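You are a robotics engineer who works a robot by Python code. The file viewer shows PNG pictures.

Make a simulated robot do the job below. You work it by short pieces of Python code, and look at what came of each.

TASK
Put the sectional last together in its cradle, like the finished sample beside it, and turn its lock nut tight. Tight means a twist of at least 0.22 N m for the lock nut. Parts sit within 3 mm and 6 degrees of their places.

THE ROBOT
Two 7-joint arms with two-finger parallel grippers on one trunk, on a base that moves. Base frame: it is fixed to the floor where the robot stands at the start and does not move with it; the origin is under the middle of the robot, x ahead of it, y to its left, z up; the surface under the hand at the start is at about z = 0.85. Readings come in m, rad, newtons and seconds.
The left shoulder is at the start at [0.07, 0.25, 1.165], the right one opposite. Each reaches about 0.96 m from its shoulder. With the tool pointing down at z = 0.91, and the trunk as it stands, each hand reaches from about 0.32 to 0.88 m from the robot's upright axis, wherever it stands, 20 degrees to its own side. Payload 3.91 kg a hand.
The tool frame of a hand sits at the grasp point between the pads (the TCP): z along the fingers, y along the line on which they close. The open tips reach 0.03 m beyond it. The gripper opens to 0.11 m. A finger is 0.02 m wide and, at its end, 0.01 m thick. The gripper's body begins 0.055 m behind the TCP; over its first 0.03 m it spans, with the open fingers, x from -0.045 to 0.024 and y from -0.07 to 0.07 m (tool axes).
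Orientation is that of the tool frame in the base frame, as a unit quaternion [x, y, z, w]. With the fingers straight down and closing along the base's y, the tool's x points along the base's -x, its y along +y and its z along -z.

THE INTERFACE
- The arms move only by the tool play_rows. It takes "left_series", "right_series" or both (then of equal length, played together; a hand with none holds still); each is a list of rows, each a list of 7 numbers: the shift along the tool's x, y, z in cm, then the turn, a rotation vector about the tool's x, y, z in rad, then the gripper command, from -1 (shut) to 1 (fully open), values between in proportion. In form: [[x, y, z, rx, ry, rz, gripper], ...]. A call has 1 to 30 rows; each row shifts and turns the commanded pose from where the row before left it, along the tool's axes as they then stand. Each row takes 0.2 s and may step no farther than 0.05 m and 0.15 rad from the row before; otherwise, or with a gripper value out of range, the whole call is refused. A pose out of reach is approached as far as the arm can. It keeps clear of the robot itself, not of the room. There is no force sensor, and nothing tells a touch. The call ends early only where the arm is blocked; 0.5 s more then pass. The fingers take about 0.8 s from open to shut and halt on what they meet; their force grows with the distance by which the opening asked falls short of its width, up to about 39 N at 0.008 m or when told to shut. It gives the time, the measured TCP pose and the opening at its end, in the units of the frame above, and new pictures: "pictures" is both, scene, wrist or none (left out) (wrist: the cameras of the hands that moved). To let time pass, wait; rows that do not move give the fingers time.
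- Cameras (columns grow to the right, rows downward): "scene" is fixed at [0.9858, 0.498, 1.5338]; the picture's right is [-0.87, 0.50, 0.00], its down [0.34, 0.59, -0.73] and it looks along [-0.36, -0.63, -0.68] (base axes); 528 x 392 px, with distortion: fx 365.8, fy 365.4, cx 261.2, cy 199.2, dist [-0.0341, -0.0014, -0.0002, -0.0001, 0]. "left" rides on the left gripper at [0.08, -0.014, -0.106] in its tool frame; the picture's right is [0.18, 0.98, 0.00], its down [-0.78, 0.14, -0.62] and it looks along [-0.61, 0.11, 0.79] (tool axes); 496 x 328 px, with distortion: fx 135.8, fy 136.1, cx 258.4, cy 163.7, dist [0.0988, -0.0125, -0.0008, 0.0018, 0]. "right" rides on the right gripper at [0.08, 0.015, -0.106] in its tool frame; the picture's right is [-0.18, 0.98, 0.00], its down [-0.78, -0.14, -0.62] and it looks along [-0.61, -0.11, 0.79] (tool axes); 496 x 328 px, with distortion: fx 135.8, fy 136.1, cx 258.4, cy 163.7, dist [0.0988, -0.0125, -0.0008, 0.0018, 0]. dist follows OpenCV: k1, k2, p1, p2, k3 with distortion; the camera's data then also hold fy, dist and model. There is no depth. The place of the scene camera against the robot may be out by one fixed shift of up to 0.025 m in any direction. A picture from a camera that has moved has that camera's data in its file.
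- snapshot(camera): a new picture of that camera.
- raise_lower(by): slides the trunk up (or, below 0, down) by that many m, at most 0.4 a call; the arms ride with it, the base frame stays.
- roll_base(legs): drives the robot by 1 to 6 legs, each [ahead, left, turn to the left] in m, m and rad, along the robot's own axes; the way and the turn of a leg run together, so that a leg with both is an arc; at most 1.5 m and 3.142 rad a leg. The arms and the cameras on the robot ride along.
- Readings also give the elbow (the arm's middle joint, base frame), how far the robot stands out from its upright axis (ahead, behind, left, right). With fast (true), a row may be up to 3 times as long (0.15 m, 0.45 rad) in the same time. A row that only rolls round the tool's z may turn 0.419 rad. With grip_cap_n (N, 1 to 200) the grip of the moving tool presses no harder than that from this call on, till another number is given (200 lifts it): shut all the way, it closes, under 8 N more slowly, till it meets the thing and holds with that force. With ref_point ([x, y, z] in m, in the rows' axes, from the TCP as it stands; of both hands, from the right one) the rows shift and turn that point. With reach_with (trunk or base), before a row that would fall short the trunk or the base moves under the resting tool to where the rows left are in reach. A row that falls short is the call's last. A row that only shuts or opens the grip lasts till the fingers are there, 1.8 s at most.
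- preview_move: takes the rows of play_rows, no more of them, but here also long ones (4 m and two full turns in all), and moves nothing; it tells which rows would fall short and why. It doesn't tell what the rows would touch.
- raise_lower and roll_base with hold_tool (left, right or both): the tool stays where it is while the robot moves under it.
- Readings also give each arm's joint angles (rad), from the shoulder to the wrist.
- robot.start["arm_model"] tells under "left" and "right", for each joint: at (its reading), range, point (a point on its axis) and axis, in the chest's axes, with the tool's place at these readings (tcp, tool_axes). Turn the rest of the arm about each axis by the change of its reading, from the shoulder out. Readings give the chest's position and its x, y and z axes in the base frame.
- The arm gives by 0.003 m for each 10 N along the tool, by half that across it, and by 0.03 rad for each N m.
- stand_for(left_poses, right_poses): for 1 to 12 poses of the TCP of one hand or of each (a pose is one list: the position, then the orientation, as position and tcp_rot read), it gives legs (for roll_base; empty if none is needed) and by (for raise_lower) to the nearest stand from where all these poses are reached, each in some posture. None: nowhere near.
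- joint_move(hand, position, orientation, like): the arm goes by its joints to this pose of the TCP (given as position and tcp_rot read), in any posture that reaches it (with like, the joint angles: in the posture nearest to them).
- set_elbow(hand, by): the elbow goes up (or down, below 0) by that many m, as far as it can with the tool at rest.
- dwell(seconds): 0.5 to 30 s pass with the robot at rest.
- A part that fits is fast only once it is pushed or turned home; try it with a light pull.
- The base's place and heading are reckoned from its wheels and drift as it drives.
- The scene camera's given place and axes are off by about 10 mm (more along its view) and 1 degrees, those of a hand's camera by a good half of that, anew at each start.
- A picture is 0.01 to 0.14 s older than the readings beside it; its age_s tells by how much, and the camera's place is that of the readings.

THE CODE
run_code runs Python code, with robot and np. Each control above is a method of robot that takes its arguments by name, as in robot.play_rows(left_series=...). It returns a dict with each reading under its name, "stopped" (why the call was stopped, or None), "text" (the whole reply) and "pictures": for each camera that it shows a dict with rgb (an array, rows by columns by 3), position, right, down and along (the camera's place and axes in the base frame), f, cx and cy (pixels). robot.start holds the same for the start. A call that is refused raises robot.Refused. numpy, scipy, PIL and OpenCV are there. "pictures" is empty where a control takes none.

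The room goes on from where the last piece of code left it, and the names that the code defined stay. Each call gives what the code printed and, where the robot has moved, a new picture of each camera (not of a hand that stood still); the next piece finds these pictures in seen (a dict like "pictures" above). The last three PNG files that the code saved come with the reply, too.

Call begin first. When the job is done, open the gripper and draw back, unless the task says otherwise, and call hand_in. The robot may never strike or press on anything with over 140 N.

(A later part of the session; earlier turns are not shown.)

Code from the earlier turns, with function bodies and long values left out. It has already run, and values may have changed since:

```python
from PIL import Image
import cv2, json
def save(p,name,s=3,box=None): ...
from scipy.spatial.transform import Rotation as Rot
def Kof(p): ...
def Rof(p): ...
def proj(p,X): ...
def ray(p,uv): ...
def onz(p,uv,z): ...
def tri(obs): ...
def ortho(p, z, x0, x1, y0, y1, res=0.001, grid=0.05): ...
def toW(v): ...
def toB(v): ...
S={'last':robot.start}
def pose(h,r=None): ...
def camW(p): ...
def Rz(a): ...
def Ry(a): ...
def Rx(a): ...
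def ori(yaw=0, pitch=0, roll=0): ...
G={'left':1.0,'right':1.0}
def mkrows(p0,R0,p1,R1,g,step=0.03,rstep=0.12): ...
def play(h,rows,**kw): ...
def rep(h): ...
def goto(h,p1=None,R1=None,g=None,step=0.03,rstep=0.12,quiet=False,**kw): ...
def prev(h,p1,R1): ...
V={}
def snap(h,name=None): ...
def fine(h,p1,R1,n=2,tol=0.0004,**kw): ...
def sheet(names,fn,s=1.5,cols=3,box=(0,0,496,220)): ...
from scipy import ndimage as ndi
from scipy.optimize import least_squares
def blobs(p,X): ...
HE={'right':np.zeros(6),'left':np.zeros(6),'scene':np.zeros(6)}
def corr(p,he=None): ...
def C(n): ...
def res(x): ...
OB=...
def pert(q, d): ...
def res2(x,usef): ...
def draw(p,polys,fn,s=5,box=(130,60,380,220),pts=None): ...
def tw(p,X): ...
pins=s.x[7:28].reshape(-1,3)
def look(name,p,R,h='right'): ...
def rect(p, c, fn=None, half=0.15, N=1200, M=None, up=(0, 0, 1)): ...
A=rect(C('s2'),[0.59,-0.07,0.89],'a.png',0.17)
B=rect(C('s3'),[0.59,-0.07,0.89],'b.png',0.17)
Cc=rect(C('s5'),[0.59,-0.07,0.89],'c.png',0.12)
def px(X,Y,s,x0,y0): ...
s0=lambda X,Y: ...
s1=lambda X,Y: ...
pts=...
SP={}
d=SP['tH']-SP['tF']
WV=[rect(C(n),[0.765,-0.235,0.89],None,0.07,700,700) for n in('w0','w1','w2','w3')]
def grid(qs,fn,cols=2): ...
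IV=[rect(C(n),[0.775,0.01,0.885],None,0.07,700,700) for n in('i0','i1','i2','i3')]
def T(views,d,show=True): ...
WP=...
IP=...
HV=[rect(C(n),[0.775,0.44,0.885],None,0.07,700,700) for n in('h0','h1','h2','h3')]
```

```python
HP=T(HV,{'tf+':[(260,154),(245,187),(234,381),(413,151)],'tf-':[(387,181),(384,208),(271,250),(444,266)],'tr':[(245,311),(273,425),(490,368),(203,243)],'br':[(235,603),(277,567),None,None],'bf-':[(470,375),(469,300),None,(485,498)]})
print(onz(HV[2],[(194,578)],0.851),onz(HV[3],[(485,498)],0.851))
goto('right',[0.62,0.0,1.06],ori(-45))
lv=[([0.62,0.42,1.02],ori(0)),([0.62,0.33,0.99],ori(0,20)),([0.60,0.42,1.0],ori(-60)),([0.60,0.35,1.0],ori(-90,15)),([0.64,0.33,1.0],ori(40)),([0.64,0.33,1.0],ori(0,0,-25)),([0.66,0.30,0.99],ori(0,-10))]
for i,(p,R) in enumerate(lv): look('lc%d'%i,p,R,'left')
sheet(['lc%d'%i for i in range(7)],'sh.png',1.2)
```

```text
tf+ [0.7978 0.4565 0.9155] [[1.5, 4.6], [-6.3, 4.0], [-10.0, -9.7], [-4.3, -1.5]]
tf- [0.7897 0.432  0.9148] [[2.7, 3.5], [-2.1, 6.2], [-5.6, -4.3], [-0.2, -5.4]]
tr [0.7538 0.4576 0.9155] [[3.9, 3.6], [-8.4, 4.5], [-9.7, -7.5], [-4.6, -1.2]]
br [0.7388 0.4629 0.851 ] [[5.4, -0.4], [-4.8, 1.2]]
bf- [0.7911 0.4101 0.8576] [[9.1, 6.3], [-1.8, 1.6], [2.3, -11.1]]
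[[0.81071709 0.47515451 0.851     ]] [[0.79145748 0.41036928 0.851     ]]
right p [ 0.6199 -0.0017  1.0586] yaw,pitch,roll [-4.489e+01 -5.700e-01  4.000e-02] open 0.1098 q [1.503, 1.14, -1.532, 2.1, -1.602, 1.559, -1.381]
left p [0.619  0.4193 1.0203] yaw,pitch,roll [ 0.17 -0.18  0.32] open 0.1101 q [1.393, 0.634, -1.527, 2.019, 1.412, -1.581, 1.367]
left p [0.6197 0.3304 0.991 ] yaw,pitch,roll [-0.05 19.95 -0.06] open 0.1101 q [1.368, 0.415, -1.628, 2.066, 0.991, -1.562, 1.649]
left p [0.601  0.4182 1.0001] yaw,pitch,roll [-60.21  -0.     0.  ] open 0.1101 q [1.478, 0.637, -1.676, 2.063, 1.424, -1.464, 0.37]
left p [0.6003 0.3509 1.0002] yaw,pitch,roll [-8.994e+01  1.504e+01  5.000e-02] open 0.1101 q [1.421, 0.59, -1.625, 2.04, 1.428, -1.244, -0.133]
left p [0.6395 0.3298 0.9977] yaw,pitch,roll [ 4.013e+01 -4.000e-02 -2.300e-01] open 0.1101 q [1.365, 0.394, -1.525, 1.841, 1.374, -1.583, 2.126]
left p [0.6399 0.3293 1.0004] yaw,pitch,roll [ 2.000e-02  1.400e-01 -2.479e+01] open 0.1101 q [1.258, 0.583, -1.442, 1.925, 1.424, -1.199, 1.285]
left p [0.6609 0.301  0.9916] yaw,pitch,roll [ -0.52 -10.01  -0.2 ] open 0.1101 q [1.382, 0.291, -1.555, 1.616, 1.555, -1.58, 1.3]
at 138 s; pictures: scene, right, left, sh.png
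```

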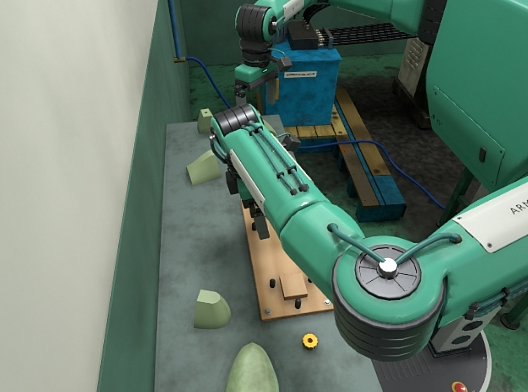

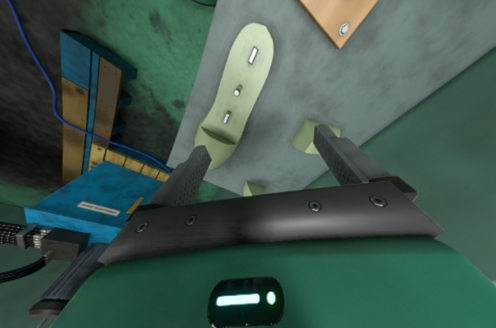

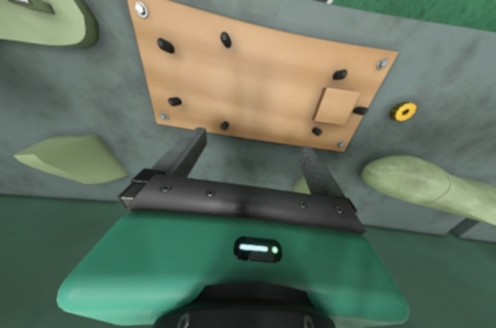

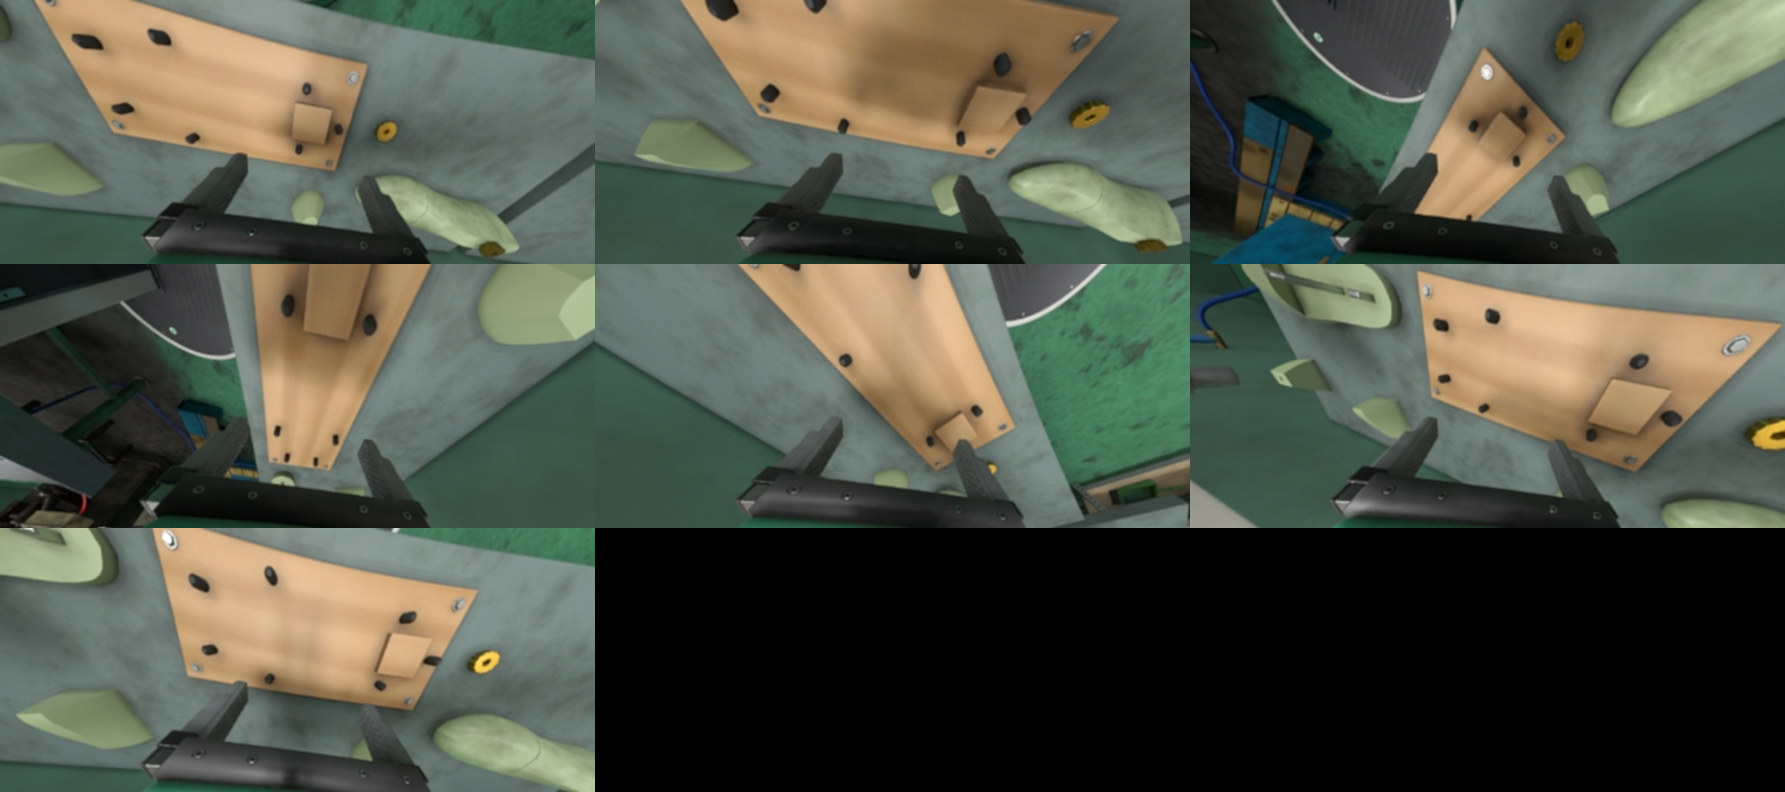

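```python
ln=['lc%d'%i for i in range(7)]
def resL(x):
    D=x[9:].reshape(-1,6);o=[]
    for i,n in enumerate(ln):
        js=list(OB[n])
        if not js: continue
        q=pert(corr(V[n],x[:6]),D[i]); o+=list(((proj(q,pins[js]+x[6:9])-np.array([OB[n][j] for j in js]))/0.25).ravel())
    return np.r_[o,x[:3]/0.01,x[3:6]/0.01,x[6:9]/0.002,(D[:,:3]/0.0006).ravel(),(D[:,3:]/0.003).ravel()]
for it in range(3):
    for n in ln: OB[n]=blobs(C(n),pins)
    s=least_squares(resL,np.r_[HE['left'],np.zeros(3+6*len(ln))],loss='soft_l1',f_scale=2,x_scale=0.001);HE['left']=s.x[:6]
    print(s.cost,np.round(s.x[:9],4))
offL=s.x[6:9]
for n in ln: print(n,{j:np.round(q-proj(C(n),pins[j]+offL)[0],1).tolist() for j,q in OB[n].items()})
look('lpark',[0.55,0.62,1.08],ori(0),'left')
sc=snap('scene','sc0')
save(sc,'a.png',6,(220,180,350,330))
print(np.round(proj(sc,pins),1))
```

```text
71.0641977536736 [ 0.0027 -0.0007 -0.0053 -0.0157  0.0021 -0.0059 -0.0008 -0.0016 -0.0021]
78.47570891378454 [ 0.0028 -0.0003 -0.0051 -0.0141  0.002  -0.0055 -0.0009 -0.0014 -0.0022]
78.96445059428514 [ 0.0028 -0.0003 -0.0051 -0.0141  0.002  -0.0055 -0.0009 -0.0014 -0.0022]
lc0 {0: [0.1, 0.5], 1: [0.2, 0.3], 2: [-0.1, 0.2], 3: [-0.2, 0.3], 4: [-0.1, 0.6], 5: [0.1, -0.3], 6: [-0.7, 0.2]}
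lc1 {1: [-0.1, 0.7], 2: [-0.2, 1.2], 4: [0.2, 0.6], 5: [0.0, 0.3], 6: [0.6, 0.2]}
lc2 {4: [1.1, -0.8], 5: [-0.2, -0.4], 6: [-2.5, 4.0]}
lc3 {0: [-0.2, 0.1], 1: [-0.1, 0.3], 2: [-0.1, 0.2], 3: [-0.1, 0.1], 4: [0.9, -0.0], 5: [-0.3, -0.1]}
lc4 {2: [-0.2, -0.4], 4: [0.2, -0.4], 5: [0.3, -0.7]}
lc5 {0: [-0.0, -0.8], 1: [0.0, -0.5], 2: [0.1, -0.4], 3: [0.1, -0.9], 4: [1.1, -0.5], 5: [0.7, -0.8], 6: [0.8, -0.3]}
lc6 {0: [0.3, 0.2], 1: [0.2, -0.0], 2: [-0.1, 0.5], 3: [-0.0, -0.0], 4: [0.1, 0.3], 5: [-0.1, 0.3], 6: [0.2, 0.5]}
left p [0.5496 0.6226 1.0776] yaw,pitch,roll [0.17 0.34 0.06] open 0.1101 q [1.508, 1.241, -1.477, 2.283, 1.573, -1.609, 1.026]
[[284.5 209. ]
 [260.  211.8]
 [255.3 235.1]
 [299.1 229.5]
 [311.7 286.9]
 [273.7 292.2]
 [299.1 312.4]]
at 142 s; pictures: scene, left, a.png
```

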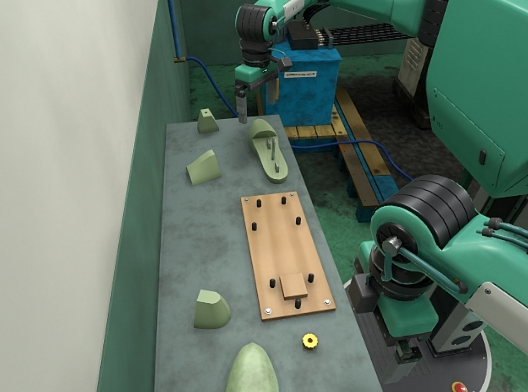

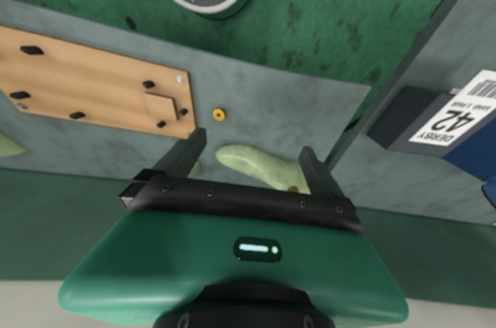

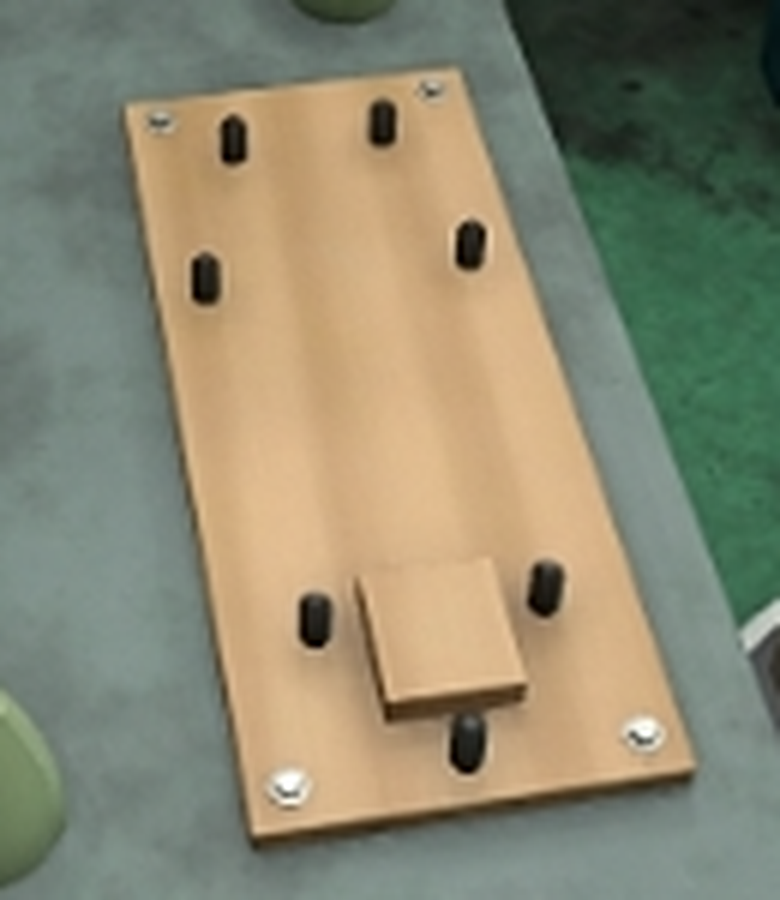

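```python
spx=[px(383,123,6,220,180),px(233,140,6,220,180),px(205,279,6,220,180),px(470,244,6,220,180),px(546,588,6,220,180),px(315,619,6,220,180),px(468,742,6,220,180)]
X3=np.vstack([pins,SP['studtop'],WP['hole'],IP['bf+'],HP['tf-']])
U=np.array(spx+[px(536,190,4,140,90),px(264,90,4,140,90),px(211,381,4,140,90),px(243,799,4,140,90)])
s=least_squares(lambda x:np.r_[((proj(corr(sc,x),X3)-U)/np.r_[[.3]*7,[.8]*4][:,None]).ravel(),x[:3]/0.02,x[3:]/0.02],np.zeros(6),x_scale=0.001)
HE['scene']=s.x;print(s.x,np.round(proj(corr(sc),X3)-U,1))
CV=[rect(C(n),[0.61,0.44,0.865],None,0.09,700,700) for n in('c3','c16','c8','c12')]
grid(CV,'a.png')
```

```text
[ 0.0071322   0.01132598  0.00917478 -0.01261786 -0.00379179  0.00386745] [[-0.1 -0.1]
 [ 0.1 -0.1]
 [ 0.   0. ]
 [ 0.1  0.1]
 [-0.1  0.1]
 [-0.   0.2]
 [ 0.1 -0.2]
 [-0.1 -0. ]
 [-0.3  0. ]
 [-0.2  0.2]
 [-0.  -0.6]]
at 142 s; pictures: a.png
```

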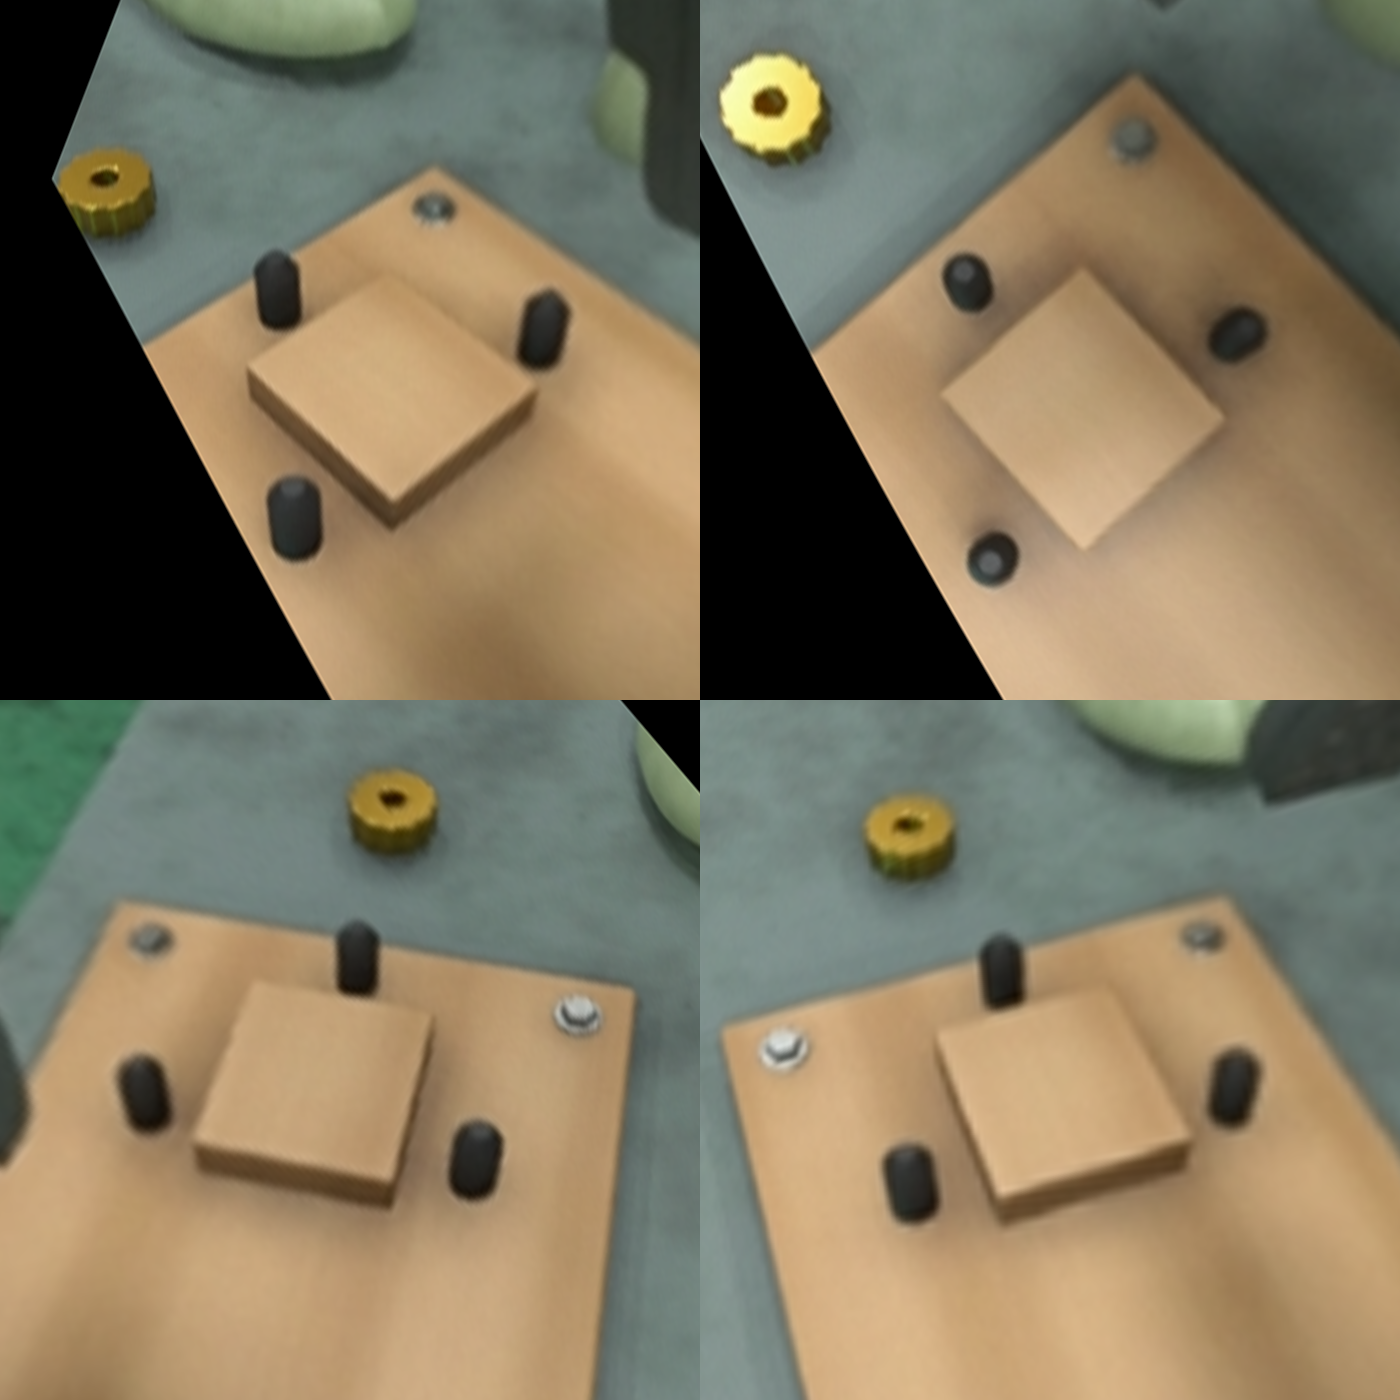

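```python
CP=T(CV,{'board++':[(436,166),(437,72),(637,290),(527,195)],'board-+':[None,None,(119,200),(20,332)],
'pad--':[(392,499),(384,550),(196,442),(300,498)],'pad+-':[(537,388),(526,418),(390,483),(490,438)],'pad-+':[(247,370),(241,395),(257,281),(235,334)],
'padb--':[(392,529),None,(200,467),(304,525)],
'pintop4':[(293,487),(290,562),(140,362),(209,452)],
'nut':[(105,178),(70,101),(392,98),(208,124)]})
# sole frame: origin stud base, a = toward heel, w = across (+n), k = up
a=SP['tH']-SP['tF'];a/=np.linalg.norm(a)
k=SP['studtop']-SP['studbase'];k-=a*(a@k);k/=np.linalg.norm(k);w=np.cross(a,k)
RS=np.c_[w,a,k];OS=SP['studbase'].copy()
print(RS,Rot.from_matrix(RS).as_euler('ZXY',degrees=True))
for n,X in SP.items(): print(n,np.round((X-OS)@RS,4))
def orthoF(p,O,R,h,w0,w1,a0,a1,res=0.0003,grid=0.01):
    q=dict(p);q['position']=(p['position']-O)@R
    for kk in('right','down','along'): q[kk]=p[kk]@R
    return ortho(q,h,w0,w1,a0,a1,res,grid)
grid([orthoF(C(n),OS,RS,h,-0.06,0.06,-0.23,0.10,0.00025,0.02) for n,h in(('s4',0),('s0',0),('s1',-0.02))],'a.png',1)
```

```text
board++ [0.6802 0.482  0.861 ] [[-4.7, -0.8], [3.3, 1.5], [0.2, 1.4], [1.3, -1.0]]
board-+ [0.5303 0.4799 0.8604] [[-0.9, 4.5], [-1.2, -4.9]]
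pad-- [0.5835 0.3971 0.8737] [[-3.7, -1.2], [1.8, 0.4], [-1.4, 3.0], [1.0, -2.0]]
pad+- [0.6301 0.3973 0.8741] [[-5.6, -2.1], [2.1, 2.3], [0.4, 1.8], [2.2, 0.0]]
pad-+ [0.5824 0.448  0.8735] [[-4.2, -4.1], [2.8, -1.1], [-2.9, 4.8], [0.2, -0.9]]
padb-- [0.5835 0.396  0.8635] [[-2.0, -4.1], [-2.4, 5.5], [-0.2, -1.7]]
pintop4 [0.5662 0.4098 0.8823] [[-4.2, -3.3], [3.5, -0.4], [-1.6, 4.0], [-1.2, -1.3]]
nut [0.5986 0.54   0.865 ] [[-4.0, -0.8], [3.0, 1.9], [0.4, 1.9], [0.7, -2.2]]
[[ 0.99713104 -0.07513537 -0.00918508]
 [ 0.07561787  0.99422424  0.07615843]
 [ 0.00340984 -0.07663449  0.99705342]] [ 4.32173329 -4.39514186 -0.19594619]
studtop [-0.     -0.0004  0.0771]
studbase [0. 0. 0.]
tF [-0.0008 -0.0562  0.0216]
tH [-0.0008  0.046   0.0216]
stepN [-0.0382 -0.1021  0.0006]
stepF [ 0.0395 -0.1018  0.0032]
at 142 s; pictures: a.png
```

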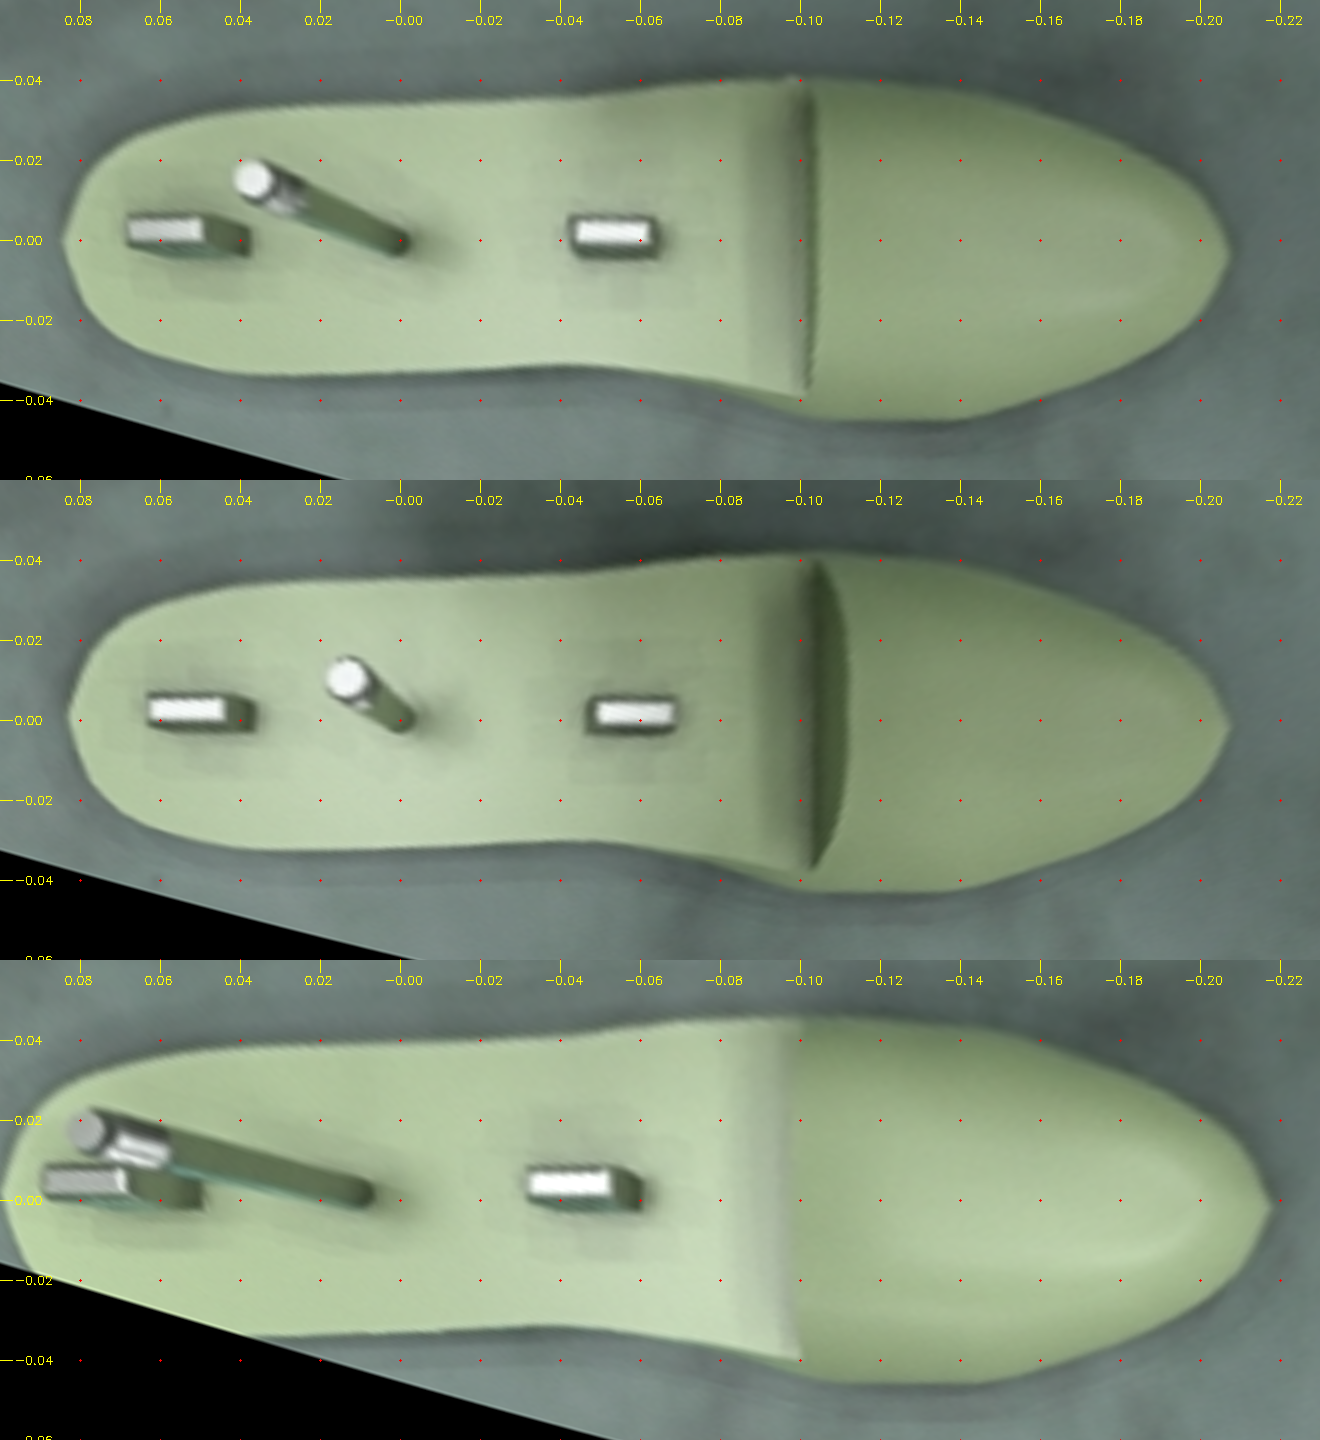

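```python
RT=np.c_[RS[:,1],RS[:,0],-RS[:,2]]
pg=OS+RS@np.array([0.003,-0.053,0.010])
print(pg)
fine('right',pg+RS[:,2]*0.11,RT)
fine('right',pg+RS[:,2]*0.045,RT,step=0.015)
p=snap('right','g0');p=C('g0')
SL={n:(X-OS)@RS for n,X in SP.items()}
draw(p,[],'a.png',4,(100,0,400,220),pts=np.array(list(SP.values())))
```

```text
[ 0.58488107 -0.04900174  0.89002834]
right p [ 0.5841 -0.0409  0.9998] yaw,pitch,roll [-85.59   4.22   0.31] open 0.1098 q [1.412, 1.248, -1.606, 2.189, -1.773, 1.501, -0.674]
right p [ 0.5844 -0.0456  0.935 ] yaw,pitch,roll [-85.74   4.24   0.15] open 0.1098 q [1.295, 1.225, -1.655, 2.131, -1.89, 1.388, -0.675]
at 147 s; pictures: scene, right, a.png
```

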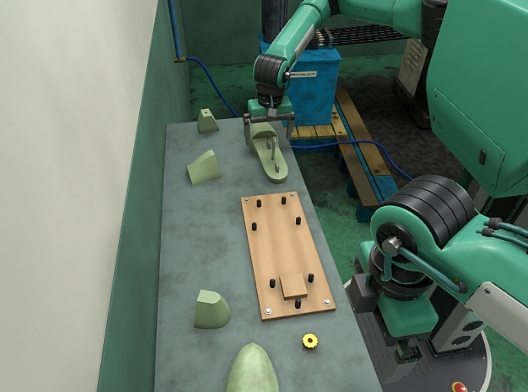

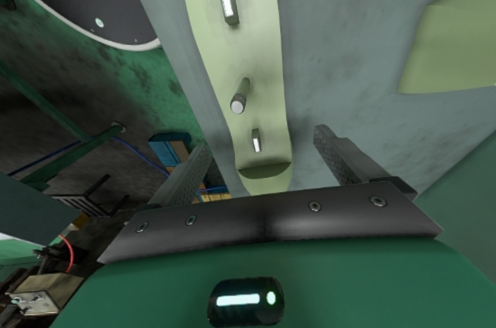

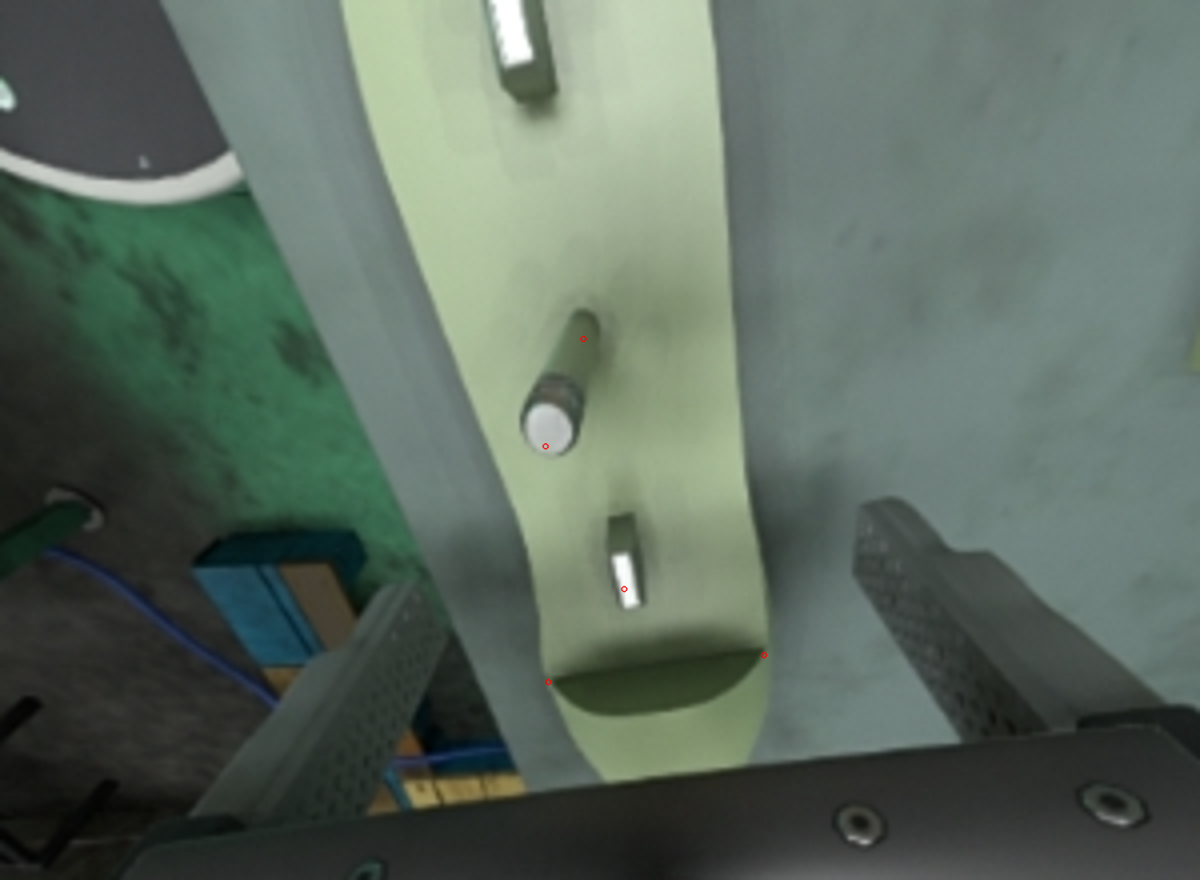

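```python
def bright(p,uv,r=9,thr=0.5):
    g=p['rgb'].astype(float)[:,:,2]
    g=cv2.resize(g,None,fx=4,fy=4,interpolation=cv2.INTER_CUBIC)
    c=((np.array(uv)+.5)*4-.5).astype(int);R_=r*4
    x0,y0=max(c[0]-R_,0),max(c[1]-R_,0);w=g[y0:c[1]+R_,x0:c[0]+R_]
    hi=np.percentile(w,99);lo=np.percentile(w,50)
    lab,n=ndi.label(w>lo+thr*(hi-lo));l=np.argmax(np.bincount(lab.ravel())[1:])+1
    yy,xx=np.nonzero(lab==l);return (np.array([xx.mean()+x0,yy.mean()+y0])+.5)/4-.5
ph=pg+RS[:,2]*0.045
def meas(tag):
    q=corr(snap('right'));o=[]
    for n in('studtop','tF'):
        uv=bright(q,proj(q,SP[n])[0],12);o.append((onz(q,[uv],SP[n][2])[0]-SP[n])[:2]*1000)
    print(tag,np.round((q['tp']-ph)*1000,1),np.round(Rot.from_matrix(q['tR']@RT.T).as_rotvec()*1000,1),np.round(o,1).tolist(),'cam',np.round((snap('right')['position']-q['tp'])@q['tR'],4))
meas('now')
for d in([0,0.015,0.005],[0,-0.015,0.005],[0.012,0,0.01],[-0.012,0,0.01],[0,0,0.03],[0,0,0.06]):
    goto('right',ph+d,RT,quiet=True);meas('  off');goto('right',ph,RT,quiet=True);meas(str(d))
```

```text
now [-0.1  0.   0.1] [ 2.6  0.9 -1.2] [[0.8, 2.1], [0.8, 2.8]] cam [ 0.0813  0.0145 -0.1068]
  off [-0.1 14.7  5.6] [ 2.6  0.9 -1.2] [[-4.6, 3.6], [0.7, 1.5]] cam [ 0.08    0.0139 -0.1072]
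[0, 0.015, 0.005] [ 0.3 -0.8  0.8] [-6.3  1.9  1.5] [[0.0, 1.9], [-0.1, 2.7]] cam [ 0.0808  0.0143 -0.1057]
  off [  0.8 -13.9   3.6] [ 5.4  1.4 -4. ] [[0.9, -0.1], [1.1, -1.0]] cam [ 0.0786  0.014  -0.1072]
[0, -0.015, 0.005] [-1.7 -0.9 -1.3] [2.7 1.  0.4] [[0.4, 1.4], [0.6, 1.7]] cam [ 0.0807  0.015  -0.1076]
  off [14.2 -0.1 11. ] [-7.7 -4.4 -1. ] [[0.4, 1.5], [0.6, 2.2]] cam [ 0.0816  0.0131 -0.1062]
[0.012, 0, 0.01] [-2.5 -0.2 -1.1] [5.4 1.7 1.6] [[0.4, 1.8], [0.8, 1.5]] cam [ 0.0818  0.0151 -0.1084]
  off [-11.7   1.3  10.3] [-0.1  0.4  1.6] [[0.6, -0.3], [1.2, 0.9]] cam [ 0.0799  0.0153 -0.1065]
[-0.012, 0, 0.01] [-1.1 -0.6  0.3] [-0.1  0.4  1.6] [[1.0, 1.9], [1.2, 2.3]] cam [ 0.0812  0.0167 -0.1071]
  off [ 1.   1.2 29.9] [-0.1  0.4  1.6] [[1.0, 0.4], [1.1, 0.3]] cam [ 0.0794  0.0148 -0.1078]
[0, 0, 0.03] [0.2 0.9 0.4] [-0.1  0.5  3.2] [[-0.2, 0.4], [-0.0, 0.9]] cam [ 0.0788  0.0139 -0.107 ]
  off [-0.  -0.3 61. ] [2.6 1.  1.6] [[-0.3, 1.6], [-0.6, 2.1]] cam [ 0.0805  0.0133 -0.1052]
[0, 0, 0.06] [1.6 1.3 0.3] [-5.  -4.  -8.2] [[1.1, 0.4], [1.1, 0.7]] cam [ 0.0784  0.0155 -0.1056]
at 157 s; pictures: scene
```

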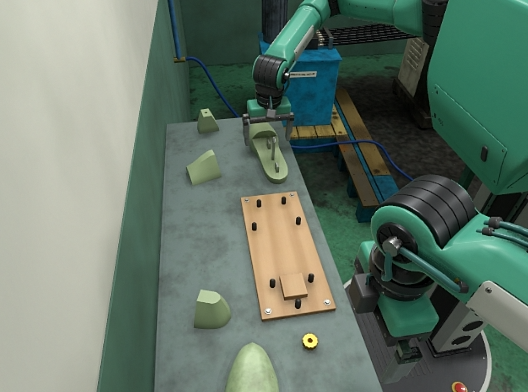

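```python
log=[]
def meas2(tag):
    raw=snap('right');q=corr(raw)
    uv=[bright(q,u0,10) for u0 in U0]
    log.append((q['tp'],raw['position'],uv,S['last']['right_joint angles']))
    print(tag,'tcp',np.round((q['tp']-ph)*1000,1),'cam',np.round((raw['position']-ph-RT@[0.08,0.015,-0.106])*1000,1),'camrot',np.round(Rot.from_matrix(Rof(raw).T@Rof(V['g0'])).as_rotvec()*1000,1),np.round(np.array(uv)-U0,2).tolist(),S['last']['right_joint angles'],S['last']['chest position'])
U0=np.array([px(548,428,4,100,0),px(626,579,4,100,0)])
meas2('now')
for d in([1,0,0],[-1,0,0],[0,1,0],[0,-1,0],[0,0,-2],[0,0,-2],[.1,0,0],[-.1,0,0],[0,0,0],[0,0,0]):
    play('right',[d+[0,0,0,1]]);play('right',[[-x for x in d]+[0,0,0,1]]);meas2(str(d))
```

```text
now tcp [1.6 1.3 0.3] cam [ 2.5  0.2 -0.4] camrot [-6.6 -3.8 -9.8] [[-5.03, 2.57], [-2.08, 1.21]] [1.237, 1.213, -1.611, 2.119, -1.918, 1.391, -0.667] [0.2329, 0.2305, 1.2702]
[1, 0, 0] tcp [ 1.4 -1.2  0.2] cam [ 0.7 -1.1 -0.2] camrot [ -6.   -4.9 -10. ] [[-4.57, -1.17], [-1.68, -0.1]] [1.234, 1.218, -1.606, 2.119, -1.92, 1.391, -0.67] [0.2325, 0.2305, 1.2701]
[-1, 0, 0] tcp [ 2.1 -0.5  0.6] cam [0.1 0.7 0.1] camrot [-7.6 -6.  -8.7] [[-4.45, 0.22], [-1.73, 0.21]] [1.23, 1.216, -1.6, 2.121, -1.92, 1.395, -0.668] [0.233, 0.2307, 1.2701]
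[0, 1, 0] tcp [ 0.5 -2.5 -0.4] cam [-0.6 -1.7  0.5] camrot [-5.9 -6.3 -8.4] [[-3.42, -1.6], [-1.16, -0.31]] [1.225, 1.22, -1.597, 2.121, -1.923, 1.391, -0.672] [0.2324, 0.2307, 1.2701]
[0, -1, 0] tcp [ 1.2 -0.5 -1.1] cam [-0.1 -0.7  0.1] camrot [-5.6 -6.  -7. ] [[-4.45, -0.66], [-1.57, 0.1]] [1.222, 1.218, -1.592, 2.119, -1.922, 1.395, -0.672] [0.2331, 0.2305, 1.2701]
[0, 0, -2] tcp [ 1.5 -1.  -0.4] cam [ 0.2 -0.8 -0.4] camrot [-5.4 -6.5 -7.1] [[-5.17, -0.3], [-1.89, 0.43]] [1.262, 1.22, -1.634, 2.121, -1.913, 1.386, -0.668] [0.2343, 0.231, 1.2674]
[0, 0, -2] tcp [ 1.1 -0.7 -0.7] cam [-0.3 -0.3 -0.7] camrot [-7.8 -5.1 -8.7] [[-3.25, -1.07], [-1.0, -0.08]] [1.253, 1.222, -1.625, 2.124, -1.913, 1.389, -0.668] [0.2342, 0.2311, 1.2674]
[0.1, 0, 0] tcp [ 0.6 -0.9  0. ] cam [-0.6 -0.2 -0.2] camrot [-7.7 -5.8 -8.9] [[-2.67, -1.38], [-0.83, -0.34]] [1.253, 1.222, -1.623, 2.124, -1.913, 1.389, -0.668] [0.2341, 0.2312, 1.2674]
[-0.1, 0, 0] tcp [ 1.3 -1.9 -2.4] cam [ 0.7 -0.8 -0.1] camrot [-7.7 -6.7 -8.3] [[-4.63, -0.61], [-1.63, 0.21]] [1.253, 1.22, -1.623, 2.122, -1.913, 1.389, -0.668] [0.2341, 0.2312, 1.2674]
[0, 0, 0] tcp [ 1.3 -1.9 -2.3] cam [ 0.8 -0.7 -0. ] camrot [-7.6 -6.9 -8.3] [[-4.7, -0.62], [-1.67, 0.18]] [1.253, 1.22, -1.623, 2.122, -1.913, 1.389, -0.668] [0.2341, 0.2312, 1.2674]
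[0, 0, 0] tcp [ 1.3 -2.  -2.2] cam [ 0.7 -0.8 -0. ] camrot [-7.6 -7.  -8.4] [[-4.74, -0.77], [-1.66, 0.15]] [1.253, 1.22, -1.623, 2.122, -1.913, 1.389, -0.668] [0.2341, 0.2312, 1.2674]
at 167 s; pictures: scene
```

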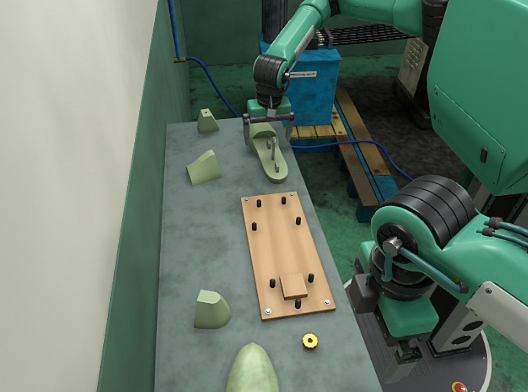

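```python
MT={}
for h in('left','right'):
    vs=[v for v in V.values() if v['h']==h]
    MT[h]=(np.mean([(v['position']-v['tp'])@v['tR'] for v in vs],0),Rot.from_matrix([v['tR'].T@Rof(v).T for v in vs]).mean().as_matrix())
    print(h,len(vs),MT[h][0],np.std([(v['position']-v['tp'])@v['tR'] for v in vs],0),np.std([Rot.from_matrix(MT[h][1].T@v['tR'].T@Rof(v).T).as_rotvec() for v in vs],0))
def toolfromcam(v):
    t,Rm=MT[v['h']];R=Rot.from_matrix(Rof(v).T@Rm.T).as_matrix();return v['position']-R@t,R
def best(v):
    p2,R2=toolfromcam(v);return 0.6*p2+0.4*v['tp'],R2
def camat(h,p,R,base):
    t,Rm=MT[h];q=dict(base);q['position']=p+R@t;q['right'],q['down'],q['along']=(R@Rm).T;q['tp'],q['tR']=p,R
    return corr(q)
CMD={};ERR={'left':[],'right':[]}
v=snap('right');R0=toolfromcam(v)[1]
CMD['right']=(np.mean([0.4*l[0]+0.6*(l[1]-R0@MT['right'][0]) for l in log],0),R0)
CMD['left']=best(snap('left'))
def mv(h,p1=None,R1=None,g=None,step=0.03,rstep=0.12,quiet=False,**kw):
    p0,R0=CMD[h]
    p1=p0 if p1 is None else np.asarray(p1,float); R1=R0 if R1 is None else R1
    r=play(h,mkrows(p0,R0,p1,R1,G[h] if g is None else g,step,rstep),**kw)
    CMD[h]=(p1,R1)
    v=snap(h);p,R=best(v);e=np.r_[p-p1,Rot.from_matrix(R@R1.T).as_rotvec()];ERR[h].append(e)
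    if r['stopped']: print('resync needed');CMD[h]=(p,R)
    if not quiet: print(h,'cmd',np.round(p1,4),'err mm',np.round(e[:3]*1000,1),'mrad',np.round(e[3:]*1000,1),'open',r[h+'_opening'],'q7',r[h+'_joint angles'][6])
    return v
def rel(h,d,**kw): return mv(h,CMD[h][0]+np.asarray(d,float),**kw)
for dz in(0.045,0.06,0.03,0.02):
    v=mv('right',pg+RS[:,2]*dz,RT,step=0.012);q=corr(v)
    print('   ',[np.round((onz(q,[bright(q,proj(q,SP['tF'])[0],10)],SP['tF'][2])[0]-SP['tF'])*1000,1)])
```

```text
left 11 [ 0.07999596 -0.01479178 -0.10586669] [0.00070989 0.00059072 0.00097769] [0.00128525 0.00135463 0.00086769]
right 39 [ 0.08012343  0.01457798 -0.10672179] [0.00108825 0.00087484 0.00098227] [0.00134965 0.00208439 0.00133236]
right cmd [ 0.5845 -0.0456  0.9349] err mm [-0.1  0.7 -0.5] mrad [-0.4  6.7  1. ] open 0.1098 q7 -0.677
    [array([0. , 2.1, 0. ])]
right cmd [ 0.5843 -0.0444  0.9499] err mm [ 0.2  0.3 -0.6] mrad [-2.2  5.3  0.4] open 0.1098 q7 -0.677
    [array([1.3, 1.6, 0. ])]
right cmd [ 0.5846 -0.0467  0.9199] err mm [-1.5 -1.  -0.5] mrad [-0.7  6.6 -0.3] open 0.1098 q7 -0.681
    [array([-0.5,  0.7,  0. ])]
right cmd [ 0.5847 -0.0475  0.91  ] err mm [-0.7 -1.5  0.5] mrad [-1.4  4.4  0.6] open 0.1098 q7 -0.681
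    [array([ 0.7, -4.8,  0. ])]
at 171 s; pictures: scene, right
```

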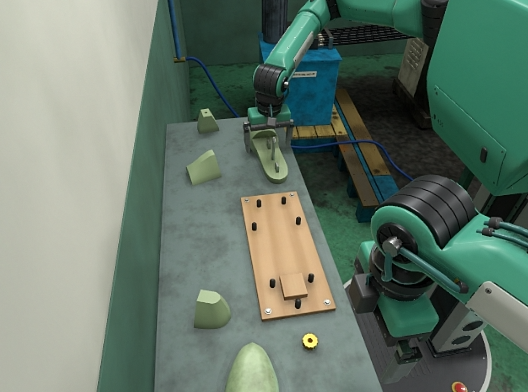

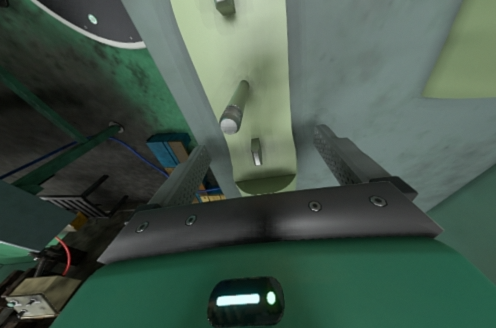

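```python
v=mv('right',pg,RT,step=0.008);V['g1']=v
r=play('right',[[0,0,0,0,0,0,0.55]]);print(r['right_opening'])
r=play('right',[[0,0,0,0,0,0,-1]],grip_cap_n=10);print(r['right_opening'])
r=play('right',[[0,0,0,0,0,0,-1]]*3,grip_cap_n=200);print(r['right_opening'])
V['g2']=mv('right')
grid([draw(C(n),[],None,3,(130,0,400,220),pts=np.array(list(SP.values()))) for n in('g1','g2')],'a.png')
```

```text
right cmd [ 0.5849 -0.049   0.89  ] err mm [-0.5 -0.  -0.5] mrad [-1.5  4.2  0.5] open 0.1098 q7 -0.675
0.0851
0.0753
0.075
right cmd [ 0.5849 -0.049   0.89  ] err mm [-0.3 -0.4  0.3] mrad [-2.4  1.4  3.2] open 0.075 q7 -0.677
at 175 s; pictures: scene, right, a.png
```

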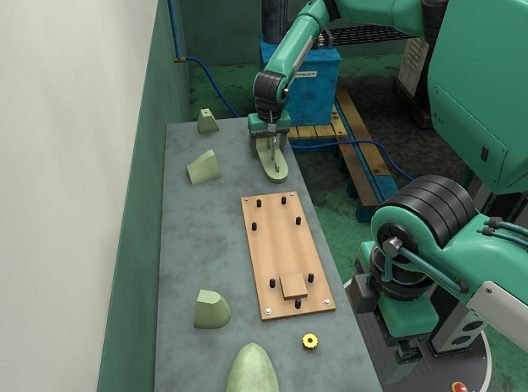

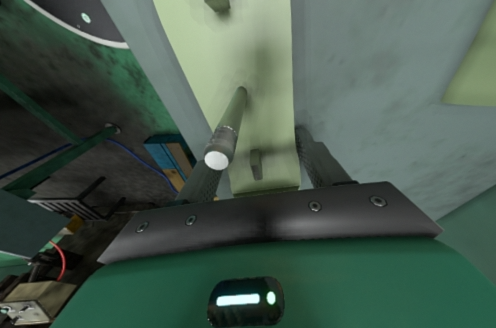

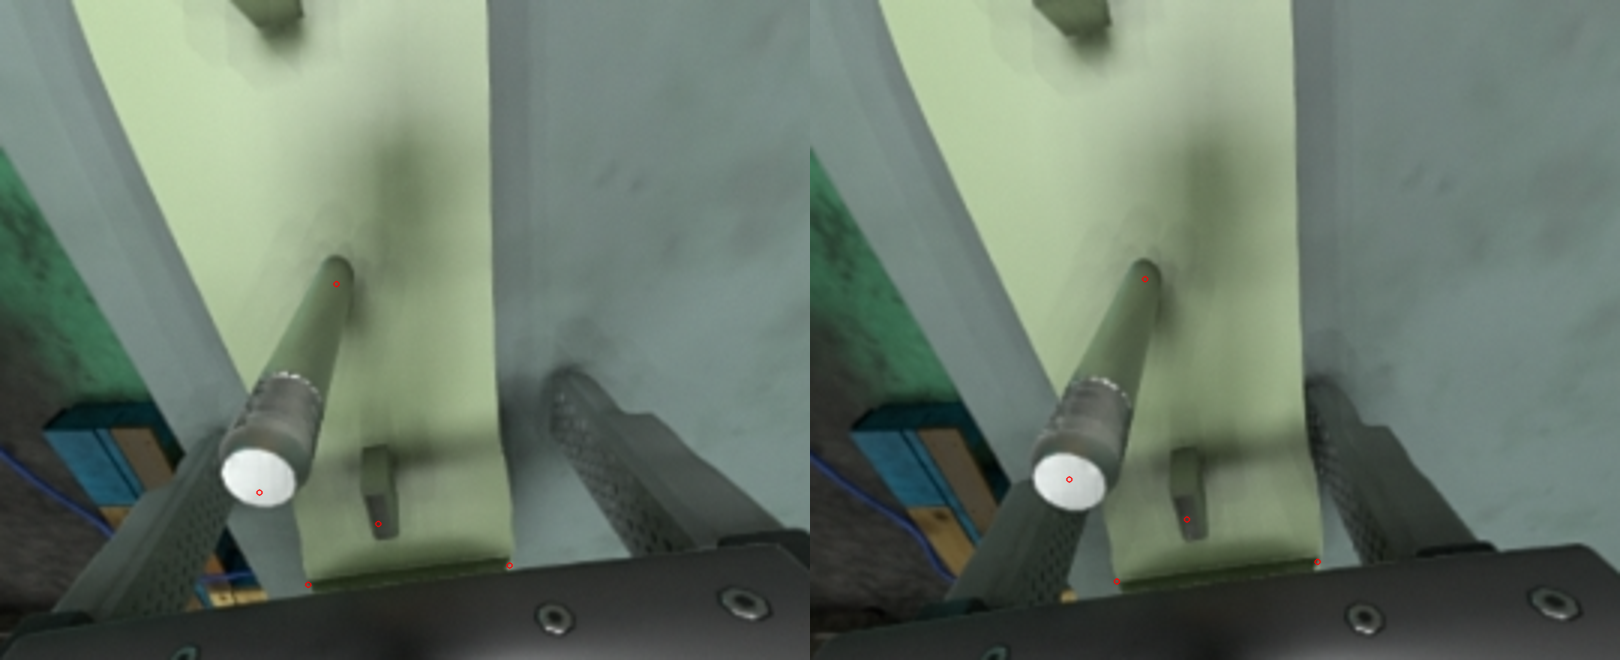

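```python
V['g3']=rel('right',[0,0,0.015],step=0.005)
V['g4']=rel('right',[0,0,0.05],step=0.012)
for n in('g1','g2','g3','g4'): print(n,bright(V[n],(216,159),14))
grid([draw(C(n),[],None,3,(130,0,400,220)) for n in('g2','g4')],'a.png')
```

```text
right cmd [ 0.5849 -0.049   0.905 ] err mm [-0.2  0.5 -0.3] mrad [1.7 3.8 0.4] open 0.075 q7 -0.681
right cmd [ 0.5849 -0.049   0.955 ] err mm [-0.2 -0.8  0.6] mrad [0.9 4.5 1.9] open 0.075 q7 -0.696
g1 [215.5939754  158.64317089]
g2 [215.80828146 159.99170881]
g3 [215.85428936 160.43453082]
g4 [215.9836262  161.10732827]
at 177 s; pictures: scene, right, a.png
```

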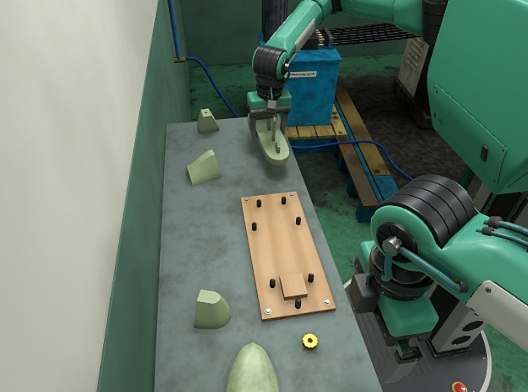

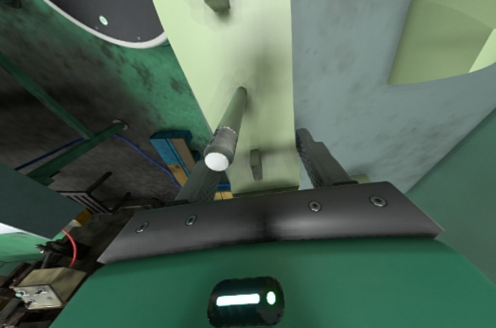

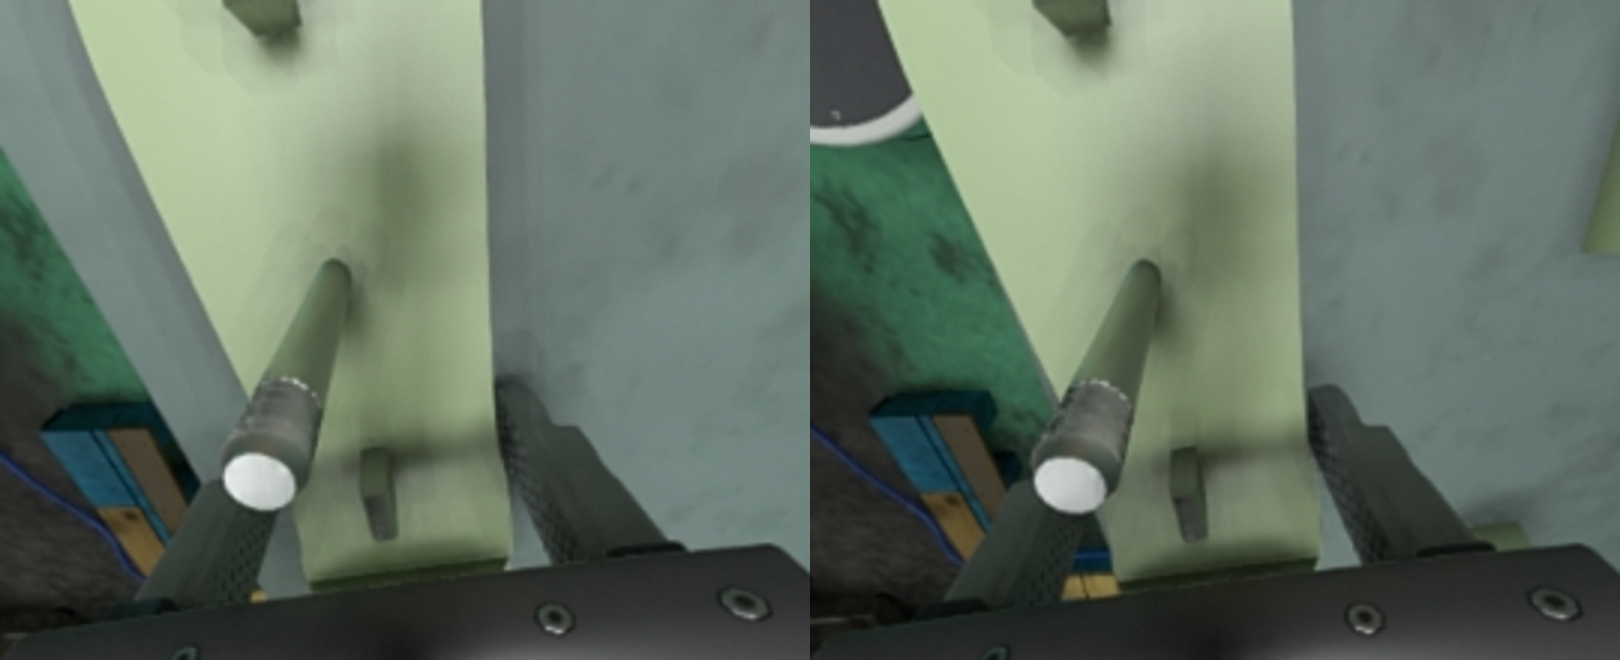

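```python
RC=Rz(0.8);OC=np.array([0.6067,0.374,0.895])
RTc=np.c_[RC[:,1],RC[:,0],-RC[:,2]];pc=OC+RC@np.array([0.003,-0.0535,0.010])
mv('right',[0.60,0.10,0.975],RTc,step=0.025)
mv('right',pc+[0,0,0.07],RTc,step=0.025)
V['g5']=mv('right',pc+[0,0,0.028],RTc,step=0.01)
print(bright(V['g5'],(216,159),14))
V['lv0']=mv('left',[0.60,0.56,0.98],ori(-90,10))
grid([rect(C('lv0'),[0.606,0.42,0.89],None,0.10,800,800),rect(corr(snap('scene')),[0.606,0.32,0.89],None,0.18,800,800)],'a.png')
```

```text
right cmd [0.6   0.1   0.975] err mm [-1.2  1.3 -1.4] mrad [1.3 3.1 3.1] open 0.075 q7 -0.337
right cmd [0.6104 0.3205 0.975 ] err mm [-2.4  2.1 -0.8] mrad [1.  4.8 3.1] open 0.075 q7 -0.042
right cmd [0.6104 0.3205 0.933 ] err mm [-1.5 -0.  -1.3] mrad [-5.9  2.6  3.2] open 0.0746 q7 -0.063
[204.95436508 150.5361867 ]
left cmd [0.6  0.56 0.98] err mm [-1.1  0.2  0.5] mrad [-1.9 -1.3 -4.6] open 0.1101 q7 -0.557
at 187 s; pictures: scene, right, left, a.png
```

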